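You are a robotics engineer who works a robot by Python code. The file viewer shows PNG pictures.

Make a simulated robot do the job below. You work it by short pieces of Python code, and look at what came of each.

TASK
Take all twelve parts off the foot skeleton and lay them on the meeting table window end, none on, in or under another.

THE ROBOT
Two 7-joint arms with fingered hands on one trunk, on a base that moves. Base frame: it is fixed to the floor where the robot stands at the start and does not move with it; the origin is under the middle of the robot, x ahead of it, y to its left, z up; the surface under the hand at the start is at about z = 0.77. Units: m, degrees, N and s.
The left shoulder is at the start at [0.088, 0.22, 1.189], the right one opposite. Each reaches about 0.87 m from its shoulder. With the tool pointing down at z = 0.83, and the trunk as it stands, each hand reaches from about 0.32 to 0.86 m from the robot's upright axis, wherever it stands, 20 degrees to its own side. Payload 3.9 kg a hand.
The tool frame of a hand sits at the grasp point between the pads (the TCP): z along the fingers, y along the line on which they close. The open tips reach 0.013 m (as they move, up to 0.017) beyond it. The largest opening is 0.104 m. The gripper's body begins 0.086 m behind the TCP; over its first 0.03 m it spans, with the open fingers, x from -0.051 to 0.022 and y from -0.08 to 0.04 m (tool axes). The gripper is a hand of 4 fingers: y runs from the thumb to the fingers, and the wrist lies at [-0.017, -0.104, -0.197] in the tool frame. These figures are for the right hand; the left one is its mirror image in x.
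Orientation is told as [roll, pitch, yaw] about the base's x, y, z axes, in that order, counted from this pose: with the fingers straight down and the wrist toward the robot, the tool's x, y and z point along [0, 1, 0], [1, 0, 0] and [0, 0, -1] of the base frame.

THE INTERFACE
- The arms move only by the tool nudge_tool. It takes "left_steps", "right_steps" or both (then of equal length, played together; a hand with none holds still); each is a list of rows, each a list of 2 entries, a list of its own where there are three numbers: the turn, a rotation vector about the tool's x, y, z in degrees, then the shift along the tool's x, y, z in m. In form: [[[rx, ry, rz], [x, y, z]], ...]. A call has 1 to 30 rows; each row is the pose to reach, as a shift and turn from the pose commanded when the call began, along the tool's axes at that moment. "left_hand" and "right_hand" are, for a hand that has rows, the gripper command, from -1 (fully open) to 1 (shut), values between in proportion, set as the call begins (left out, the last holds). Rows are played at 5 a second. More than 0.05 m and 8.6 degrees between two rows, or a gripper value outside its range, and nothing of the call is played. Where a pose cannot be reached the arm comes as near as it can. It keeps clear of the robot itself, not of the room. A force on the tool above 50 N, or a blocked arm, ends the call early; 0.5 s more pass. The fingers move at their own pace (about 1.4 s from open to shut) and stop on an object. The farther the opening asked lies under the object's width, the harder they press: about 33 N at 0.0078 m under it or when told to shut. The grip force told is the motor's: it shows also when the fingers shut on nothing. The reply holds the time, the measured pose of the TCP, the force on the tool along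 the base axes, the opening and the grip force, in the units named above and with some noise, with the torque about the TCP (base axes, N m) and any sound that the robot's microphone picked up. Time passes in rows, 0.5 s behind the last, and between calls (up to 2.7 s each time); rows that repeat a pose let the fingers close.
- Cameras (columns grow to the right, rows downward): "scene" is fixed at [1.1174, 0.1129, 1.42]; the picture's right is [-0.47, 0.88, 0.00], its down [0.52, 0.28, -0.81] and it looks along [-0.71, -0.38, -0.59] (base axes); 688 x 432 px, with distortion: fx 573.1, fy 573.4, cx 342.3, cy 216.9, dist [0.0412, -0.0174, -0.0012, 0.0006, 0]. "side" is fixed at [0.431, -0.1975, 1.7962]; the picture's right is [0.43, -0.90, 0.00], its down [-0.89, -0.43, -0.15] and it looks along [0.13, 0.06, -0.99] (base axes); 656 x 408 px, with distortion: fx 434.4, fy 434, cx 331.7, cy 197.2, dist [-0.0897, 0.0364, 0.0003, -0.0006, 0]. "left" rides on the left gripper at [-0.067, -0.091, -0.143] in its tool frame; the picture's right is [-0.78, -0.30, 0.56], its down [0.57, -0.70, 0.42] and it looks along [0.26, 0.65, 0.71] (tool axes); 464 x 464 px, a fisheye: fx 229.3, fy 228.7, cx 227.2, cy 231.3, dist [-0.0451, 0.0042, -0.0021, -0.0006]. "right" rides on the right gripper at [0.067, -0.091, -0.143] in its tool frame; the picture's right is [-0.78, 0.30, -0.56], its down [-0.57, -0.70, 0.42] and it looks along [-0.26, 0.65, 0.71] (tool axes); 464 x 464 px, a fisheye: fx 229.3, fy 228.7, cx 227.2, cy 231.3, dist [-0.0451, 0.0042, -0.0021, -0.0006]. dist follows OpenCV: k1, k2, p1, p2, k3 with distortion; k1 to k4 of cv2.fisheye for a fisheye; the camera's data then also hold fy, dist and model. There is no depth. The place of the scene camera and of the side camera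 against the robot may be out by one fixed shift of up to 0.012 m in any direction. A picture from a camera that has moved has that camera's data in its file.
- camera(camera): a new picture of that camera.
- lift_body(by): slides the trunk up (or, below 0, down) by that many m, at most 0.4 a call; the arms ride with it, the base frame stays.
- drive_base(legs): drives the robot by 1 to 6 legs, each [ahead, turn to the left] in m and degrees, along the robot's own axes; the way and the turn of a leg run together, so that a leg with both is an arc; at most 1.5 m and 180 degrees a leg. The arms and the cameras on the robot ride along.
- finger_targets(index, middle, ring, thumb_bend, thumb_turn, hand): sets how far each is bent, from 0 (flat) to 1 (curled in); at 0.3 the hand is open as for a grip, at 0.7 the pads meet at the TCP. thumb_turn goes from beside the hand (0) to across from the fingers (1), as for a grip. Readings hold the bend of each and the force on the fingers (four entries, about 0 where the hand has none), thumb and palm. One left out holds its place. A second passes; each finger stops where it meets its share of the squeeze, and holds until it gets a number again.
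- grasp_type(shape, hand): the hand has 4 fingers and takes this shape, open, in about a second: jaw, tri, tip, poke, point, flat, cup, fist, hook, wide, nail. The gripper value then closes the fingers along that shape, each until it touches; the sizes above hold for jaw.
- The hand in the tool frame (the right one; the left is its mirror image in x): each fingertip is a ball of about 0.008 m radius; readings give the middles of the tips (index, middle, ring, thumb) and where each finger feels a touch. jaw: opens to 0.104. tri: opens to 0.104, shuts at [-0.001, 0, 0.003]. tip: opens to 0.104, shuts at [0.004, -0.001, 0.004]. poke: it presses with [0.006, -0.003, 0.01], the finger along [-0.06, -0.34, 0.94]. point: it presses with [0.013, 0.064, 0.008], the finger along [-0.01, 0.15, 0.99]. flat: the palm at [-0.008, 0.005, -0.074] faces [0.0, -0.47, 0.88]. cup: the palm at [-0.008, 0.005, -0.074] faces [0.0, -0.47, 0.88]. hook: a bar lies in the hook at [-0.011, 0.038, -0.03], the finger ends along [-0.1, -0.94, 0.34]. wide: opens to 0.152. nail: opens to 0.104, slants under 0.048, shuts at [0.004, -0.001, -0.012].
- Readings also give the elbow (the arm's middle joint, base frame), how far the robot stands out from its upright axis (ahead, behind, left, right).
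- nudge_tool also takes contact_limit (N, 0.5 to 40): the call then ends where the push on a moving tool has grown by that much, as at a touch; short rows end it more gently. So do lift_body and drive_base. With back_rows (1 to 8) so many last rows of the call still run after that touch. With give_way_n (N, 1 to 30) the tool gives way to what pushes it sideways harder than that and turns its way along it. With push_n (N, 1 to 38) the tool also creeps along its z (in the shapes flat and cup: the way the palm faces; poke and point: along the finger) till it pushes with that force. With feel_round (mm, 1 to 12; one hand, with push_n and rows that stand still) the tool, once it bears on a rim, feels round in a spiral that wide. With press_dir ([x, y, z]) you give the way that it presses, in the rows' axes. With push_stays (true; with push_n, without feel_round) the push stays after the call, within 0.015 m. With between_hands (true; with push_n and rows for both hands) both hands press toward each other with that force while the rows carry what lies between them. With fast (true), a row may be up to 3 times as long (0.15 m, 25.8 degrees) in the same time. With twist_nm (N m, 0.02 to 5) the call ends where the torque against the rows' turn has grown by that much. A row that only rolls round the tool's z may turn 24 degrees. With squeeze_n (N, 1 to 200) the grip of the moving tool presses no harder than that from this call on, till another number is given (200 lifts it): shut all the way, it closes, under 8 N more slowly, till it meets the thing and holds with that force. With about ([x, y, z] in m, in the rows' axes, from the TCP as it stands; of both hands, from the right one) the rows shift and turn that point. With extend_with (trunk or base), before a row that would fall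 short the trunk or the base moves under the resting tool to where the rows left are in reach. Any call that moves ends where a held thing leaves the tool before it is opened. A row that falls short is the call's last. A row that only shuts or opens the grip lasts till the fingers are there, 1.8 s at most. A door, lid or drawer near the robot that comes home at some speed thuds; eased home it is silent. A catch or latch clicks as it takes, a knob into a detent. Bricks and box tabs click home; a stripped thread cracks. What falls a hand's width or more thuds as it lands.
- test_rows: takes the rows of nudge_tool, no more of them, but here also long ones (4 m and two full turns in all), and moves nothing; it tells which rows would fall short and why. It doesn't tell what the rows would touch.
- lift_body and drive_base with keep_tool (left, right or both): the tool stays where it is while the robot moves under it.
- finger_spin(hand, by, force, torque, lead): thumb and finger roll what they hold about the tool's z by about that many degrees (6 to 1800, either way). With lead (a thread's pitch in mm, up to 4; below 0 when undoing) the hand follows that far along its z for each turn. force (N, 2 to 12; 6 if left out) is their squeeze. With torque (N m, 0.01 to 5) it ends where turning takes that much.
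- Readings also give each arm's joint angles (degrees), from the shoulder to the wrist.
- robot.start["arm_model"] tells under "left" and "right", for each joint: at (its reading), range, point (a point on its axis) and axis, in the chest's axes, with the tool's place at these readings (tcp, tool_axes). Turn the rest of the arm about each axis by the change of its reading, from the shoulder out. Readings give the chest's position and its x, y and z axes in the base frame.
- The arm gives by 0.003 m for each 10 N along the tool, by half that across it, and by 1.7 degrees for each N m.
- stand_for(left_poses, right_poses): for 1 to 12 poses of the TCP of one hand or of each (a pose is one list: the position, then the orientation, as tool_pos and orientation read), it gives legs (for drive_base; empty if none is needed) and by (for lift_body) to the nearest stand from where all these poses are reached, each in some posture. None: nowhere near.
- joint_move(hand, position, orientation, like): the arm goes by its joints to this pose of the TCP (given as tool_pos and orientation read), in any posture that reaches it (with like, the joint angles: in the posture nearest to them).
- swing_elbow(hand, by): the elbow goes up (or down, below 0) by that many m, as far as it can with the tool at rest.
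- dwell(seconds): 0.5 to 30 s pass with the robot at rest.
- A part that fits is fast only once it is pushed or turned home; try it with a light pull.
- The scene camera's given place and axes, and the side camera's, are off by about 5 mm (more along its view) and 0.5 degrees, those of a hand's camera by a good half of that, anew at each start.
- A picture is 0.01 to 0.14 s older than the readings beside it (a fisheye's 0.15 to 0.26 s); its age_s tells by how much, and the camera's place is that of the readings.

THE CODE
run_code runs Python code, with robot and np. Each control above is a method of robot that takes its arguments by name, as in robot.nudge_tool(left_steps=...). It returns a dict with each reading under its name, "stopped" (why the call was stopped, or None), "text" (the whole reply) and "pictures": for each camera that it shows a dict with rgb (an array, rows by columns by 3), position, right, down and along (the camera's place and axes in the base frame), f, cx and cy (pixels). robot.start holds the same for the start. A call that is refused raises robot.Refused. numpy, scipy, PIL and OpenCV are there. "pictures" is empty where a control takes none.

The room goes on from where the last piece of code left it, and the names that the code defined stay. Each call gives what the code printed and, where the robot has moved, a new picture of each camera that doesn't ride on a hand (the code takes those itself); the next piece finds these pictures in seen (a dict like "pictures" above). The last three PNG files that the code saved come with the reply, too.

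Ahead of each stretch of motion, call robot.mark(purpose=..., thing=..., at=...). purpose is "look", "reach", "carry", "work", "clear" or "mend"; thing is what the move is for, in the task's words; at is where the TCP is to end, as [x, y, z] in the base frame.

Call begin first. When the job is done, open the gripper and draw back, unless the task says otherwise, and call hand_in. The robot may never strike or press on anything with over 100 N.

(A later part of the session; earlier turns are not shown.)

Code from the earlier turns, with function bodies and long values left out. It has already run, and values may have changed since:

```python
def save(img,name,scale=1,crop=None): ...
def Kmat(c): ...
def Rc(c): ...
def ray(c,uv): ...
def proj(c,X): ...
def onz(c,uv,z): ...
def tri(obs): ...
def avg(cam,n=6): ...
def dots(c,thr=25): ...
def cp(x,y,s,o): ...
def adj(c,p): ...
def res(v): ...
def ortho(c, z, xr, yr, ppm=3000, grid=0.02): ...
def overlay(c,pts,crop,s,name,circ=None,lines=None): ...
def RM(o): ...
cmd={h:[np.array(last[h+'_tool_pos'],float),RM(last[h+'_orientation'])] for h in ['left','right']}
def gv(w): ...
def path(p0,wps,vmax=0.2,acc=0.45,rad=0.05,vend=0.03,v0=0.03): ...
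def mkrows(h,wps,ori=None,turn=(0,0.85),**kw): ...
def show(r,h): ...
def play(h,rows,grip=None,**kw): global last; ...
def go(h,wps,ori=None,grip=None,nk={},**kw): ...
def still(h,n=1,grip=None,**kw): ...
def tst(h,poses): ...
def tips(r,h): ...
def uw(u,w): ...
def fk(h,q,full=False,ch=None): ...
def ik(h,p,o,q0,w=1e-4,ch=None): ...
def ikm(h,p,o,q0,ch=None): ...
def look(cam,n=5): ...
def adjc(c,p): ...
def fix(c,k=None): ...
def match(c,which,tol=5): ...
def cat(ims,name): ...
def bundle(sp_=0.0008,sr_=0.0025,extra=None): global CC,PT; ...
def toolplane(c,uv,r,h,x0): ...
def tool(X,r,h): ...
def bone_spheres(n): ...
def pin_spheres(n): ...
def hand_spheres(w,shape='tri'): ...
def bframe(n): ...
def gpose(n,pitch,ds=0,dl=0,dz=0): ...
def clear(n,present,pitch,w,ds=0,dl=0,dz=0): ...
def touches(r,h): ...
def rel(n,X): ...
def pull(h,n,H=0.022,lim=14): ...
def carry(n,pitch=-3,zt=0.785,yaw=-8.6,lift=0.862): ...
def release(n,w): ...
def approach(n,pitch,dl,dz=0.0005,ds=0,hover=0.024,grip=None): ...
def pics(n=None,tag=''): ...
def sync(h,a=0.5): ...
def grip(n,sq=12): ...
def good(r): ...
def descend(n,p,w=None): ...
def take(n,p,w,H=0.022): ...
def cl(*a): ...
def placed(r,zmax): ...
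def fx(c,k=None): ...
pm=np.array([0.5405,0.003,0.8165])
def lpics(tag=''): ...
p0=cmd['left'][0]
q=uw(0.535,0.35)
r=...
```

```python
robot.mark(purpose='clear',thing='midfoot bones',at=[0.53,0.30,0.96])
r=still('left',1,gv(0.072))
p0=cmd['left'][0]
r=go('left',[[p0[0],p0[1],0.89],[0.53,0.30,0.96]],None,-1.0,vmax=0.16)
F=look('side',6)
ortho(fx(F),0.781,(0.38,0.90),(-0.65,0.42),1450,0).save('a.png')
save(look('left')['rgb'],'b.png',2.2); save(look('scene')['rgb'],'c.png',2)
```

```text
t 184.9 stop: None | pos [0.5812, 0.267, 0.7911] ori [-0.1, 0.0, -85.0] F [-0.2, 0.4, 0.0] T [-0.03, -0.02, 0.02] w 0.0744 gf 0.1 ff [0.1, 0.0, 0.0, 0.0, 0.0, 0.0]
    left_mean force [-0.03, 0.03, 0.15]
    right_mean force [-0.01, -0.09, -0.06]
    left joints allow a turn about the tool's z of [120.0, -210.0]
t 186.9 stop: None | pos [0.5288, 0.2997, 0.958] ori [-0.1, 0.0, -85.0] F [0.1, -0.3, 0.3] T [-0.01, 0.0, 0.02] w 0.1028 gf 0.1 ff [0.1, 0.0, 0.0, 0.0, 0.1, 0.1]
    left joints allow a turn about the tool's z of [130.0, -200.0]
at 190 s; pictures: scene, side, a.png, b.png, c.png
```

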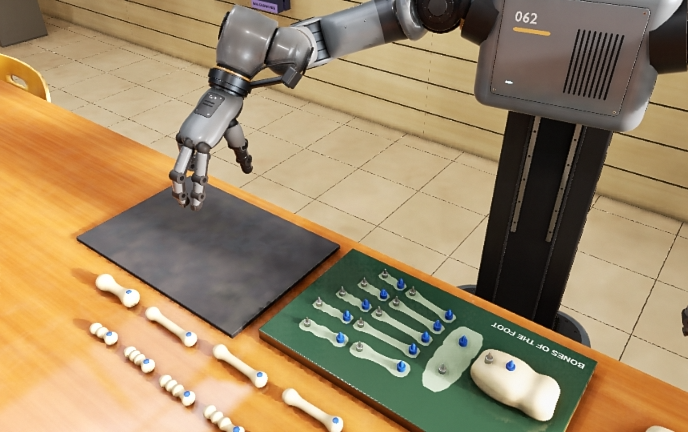

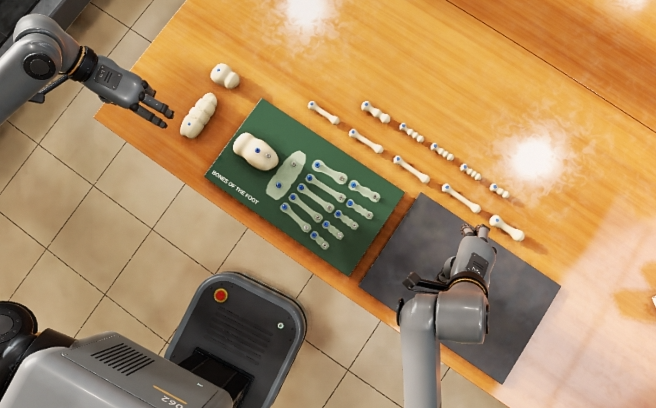

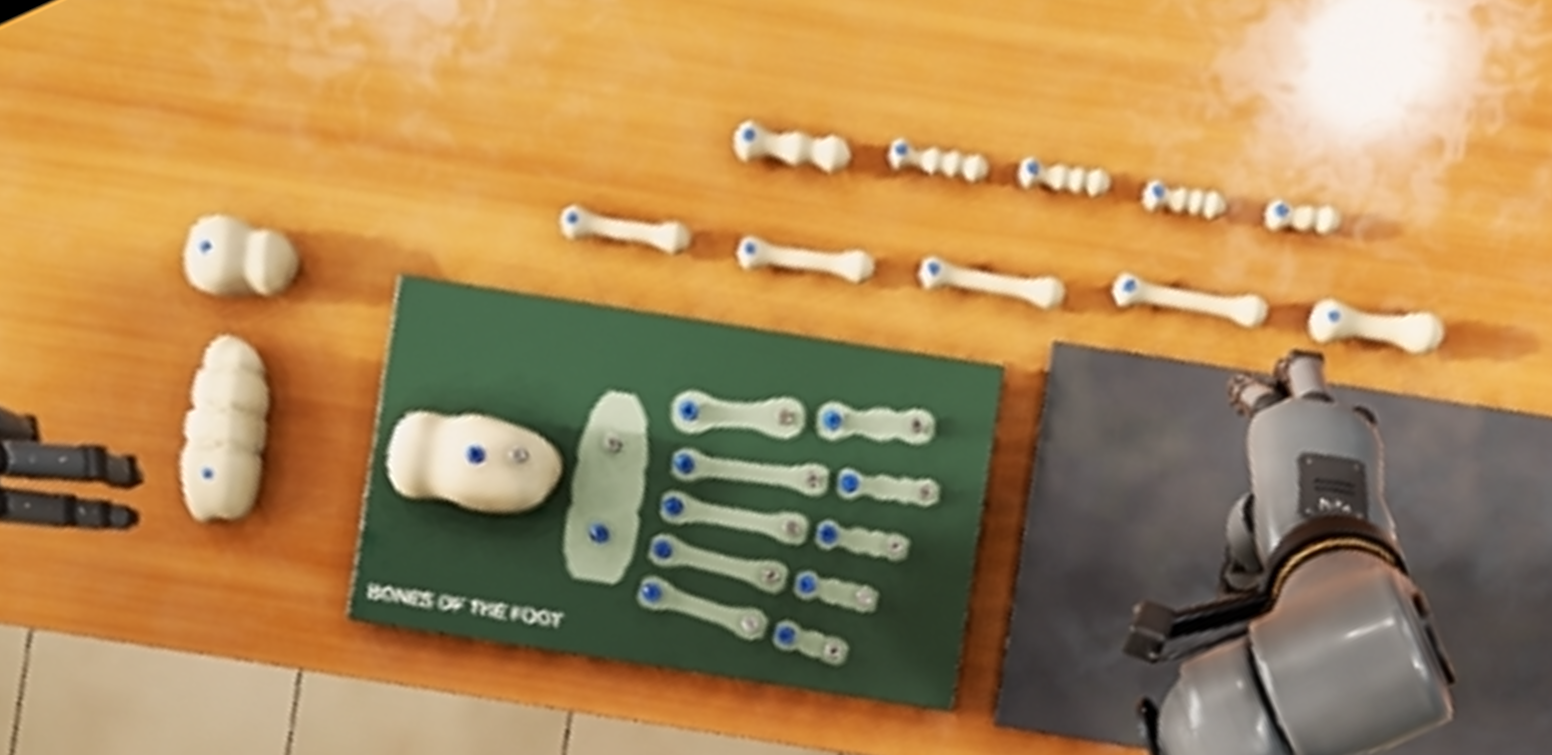

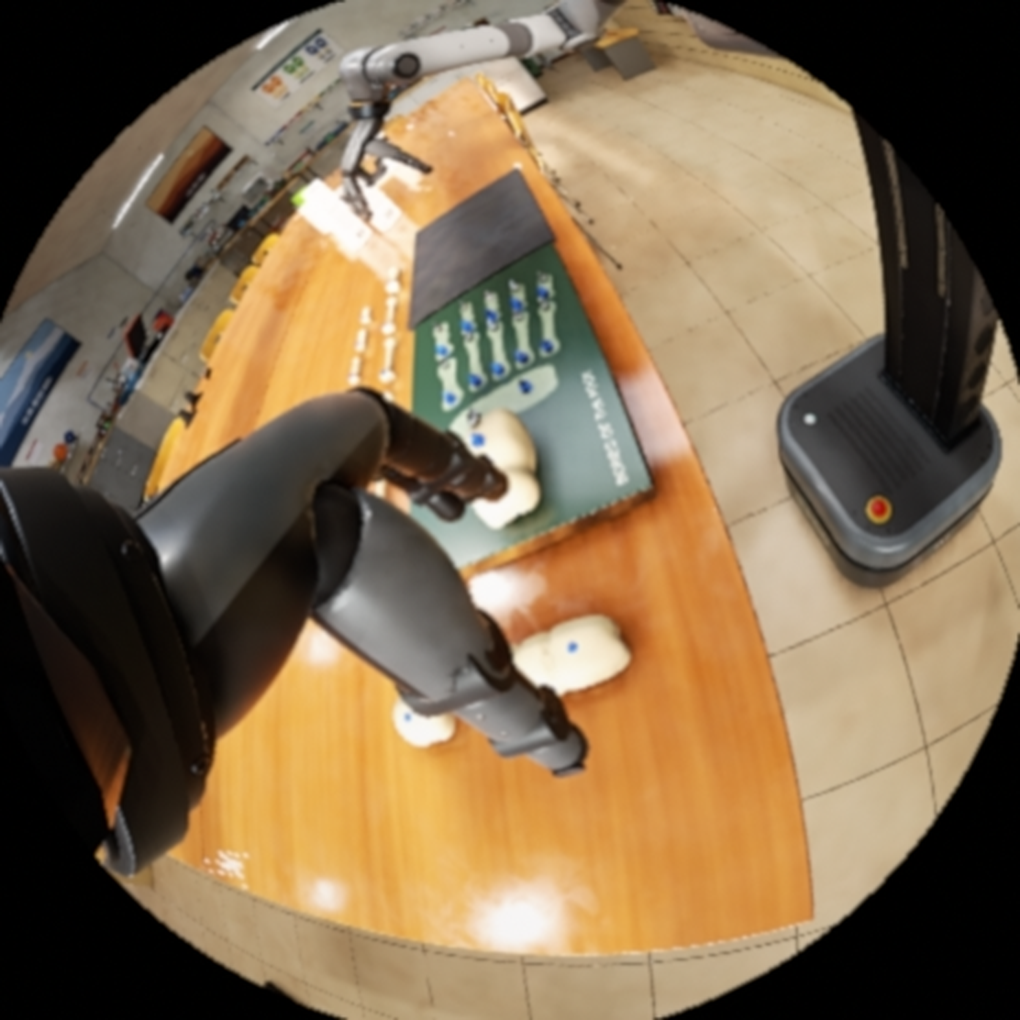

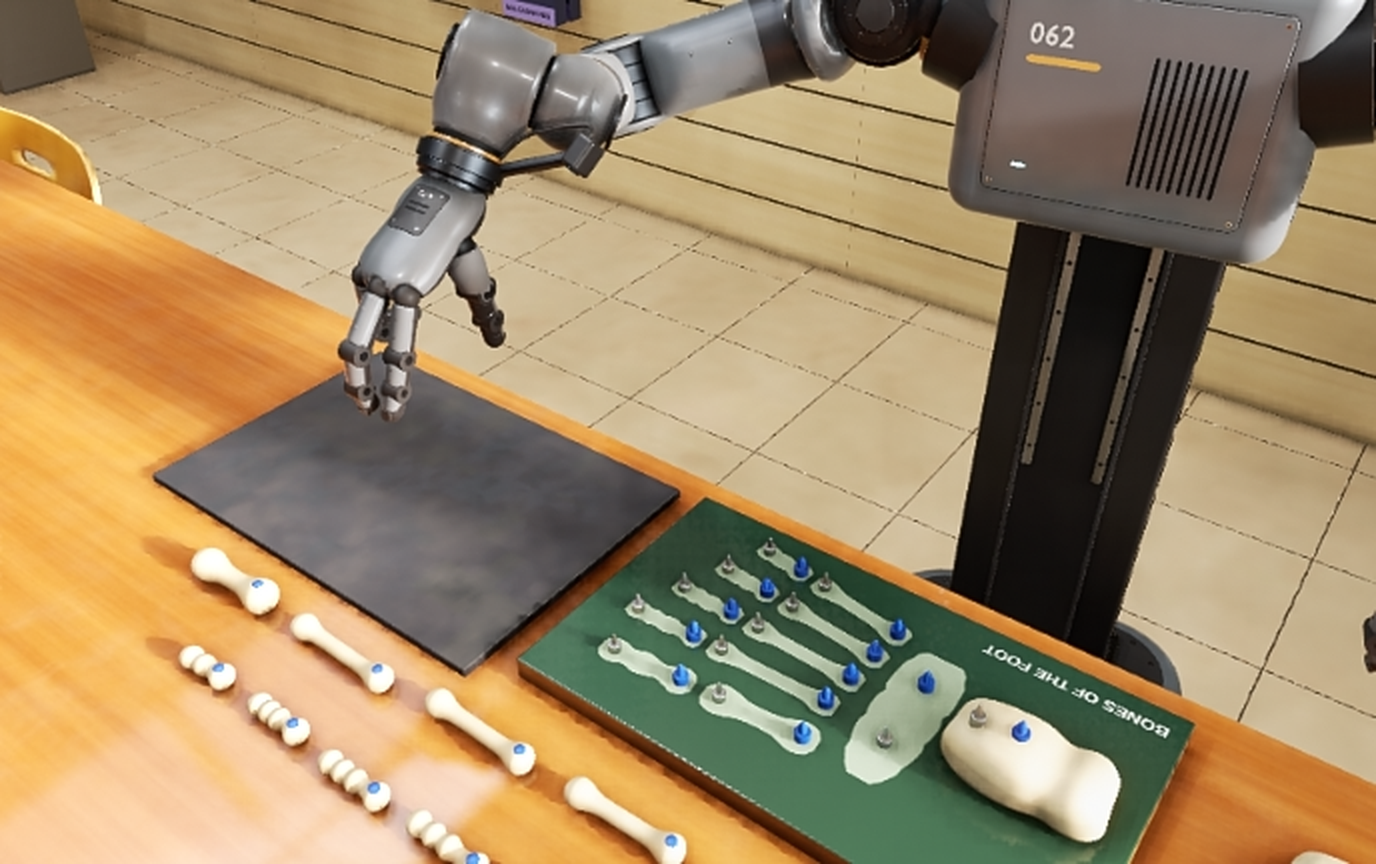

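Request:
hand_in()

```text
Handed in.
```

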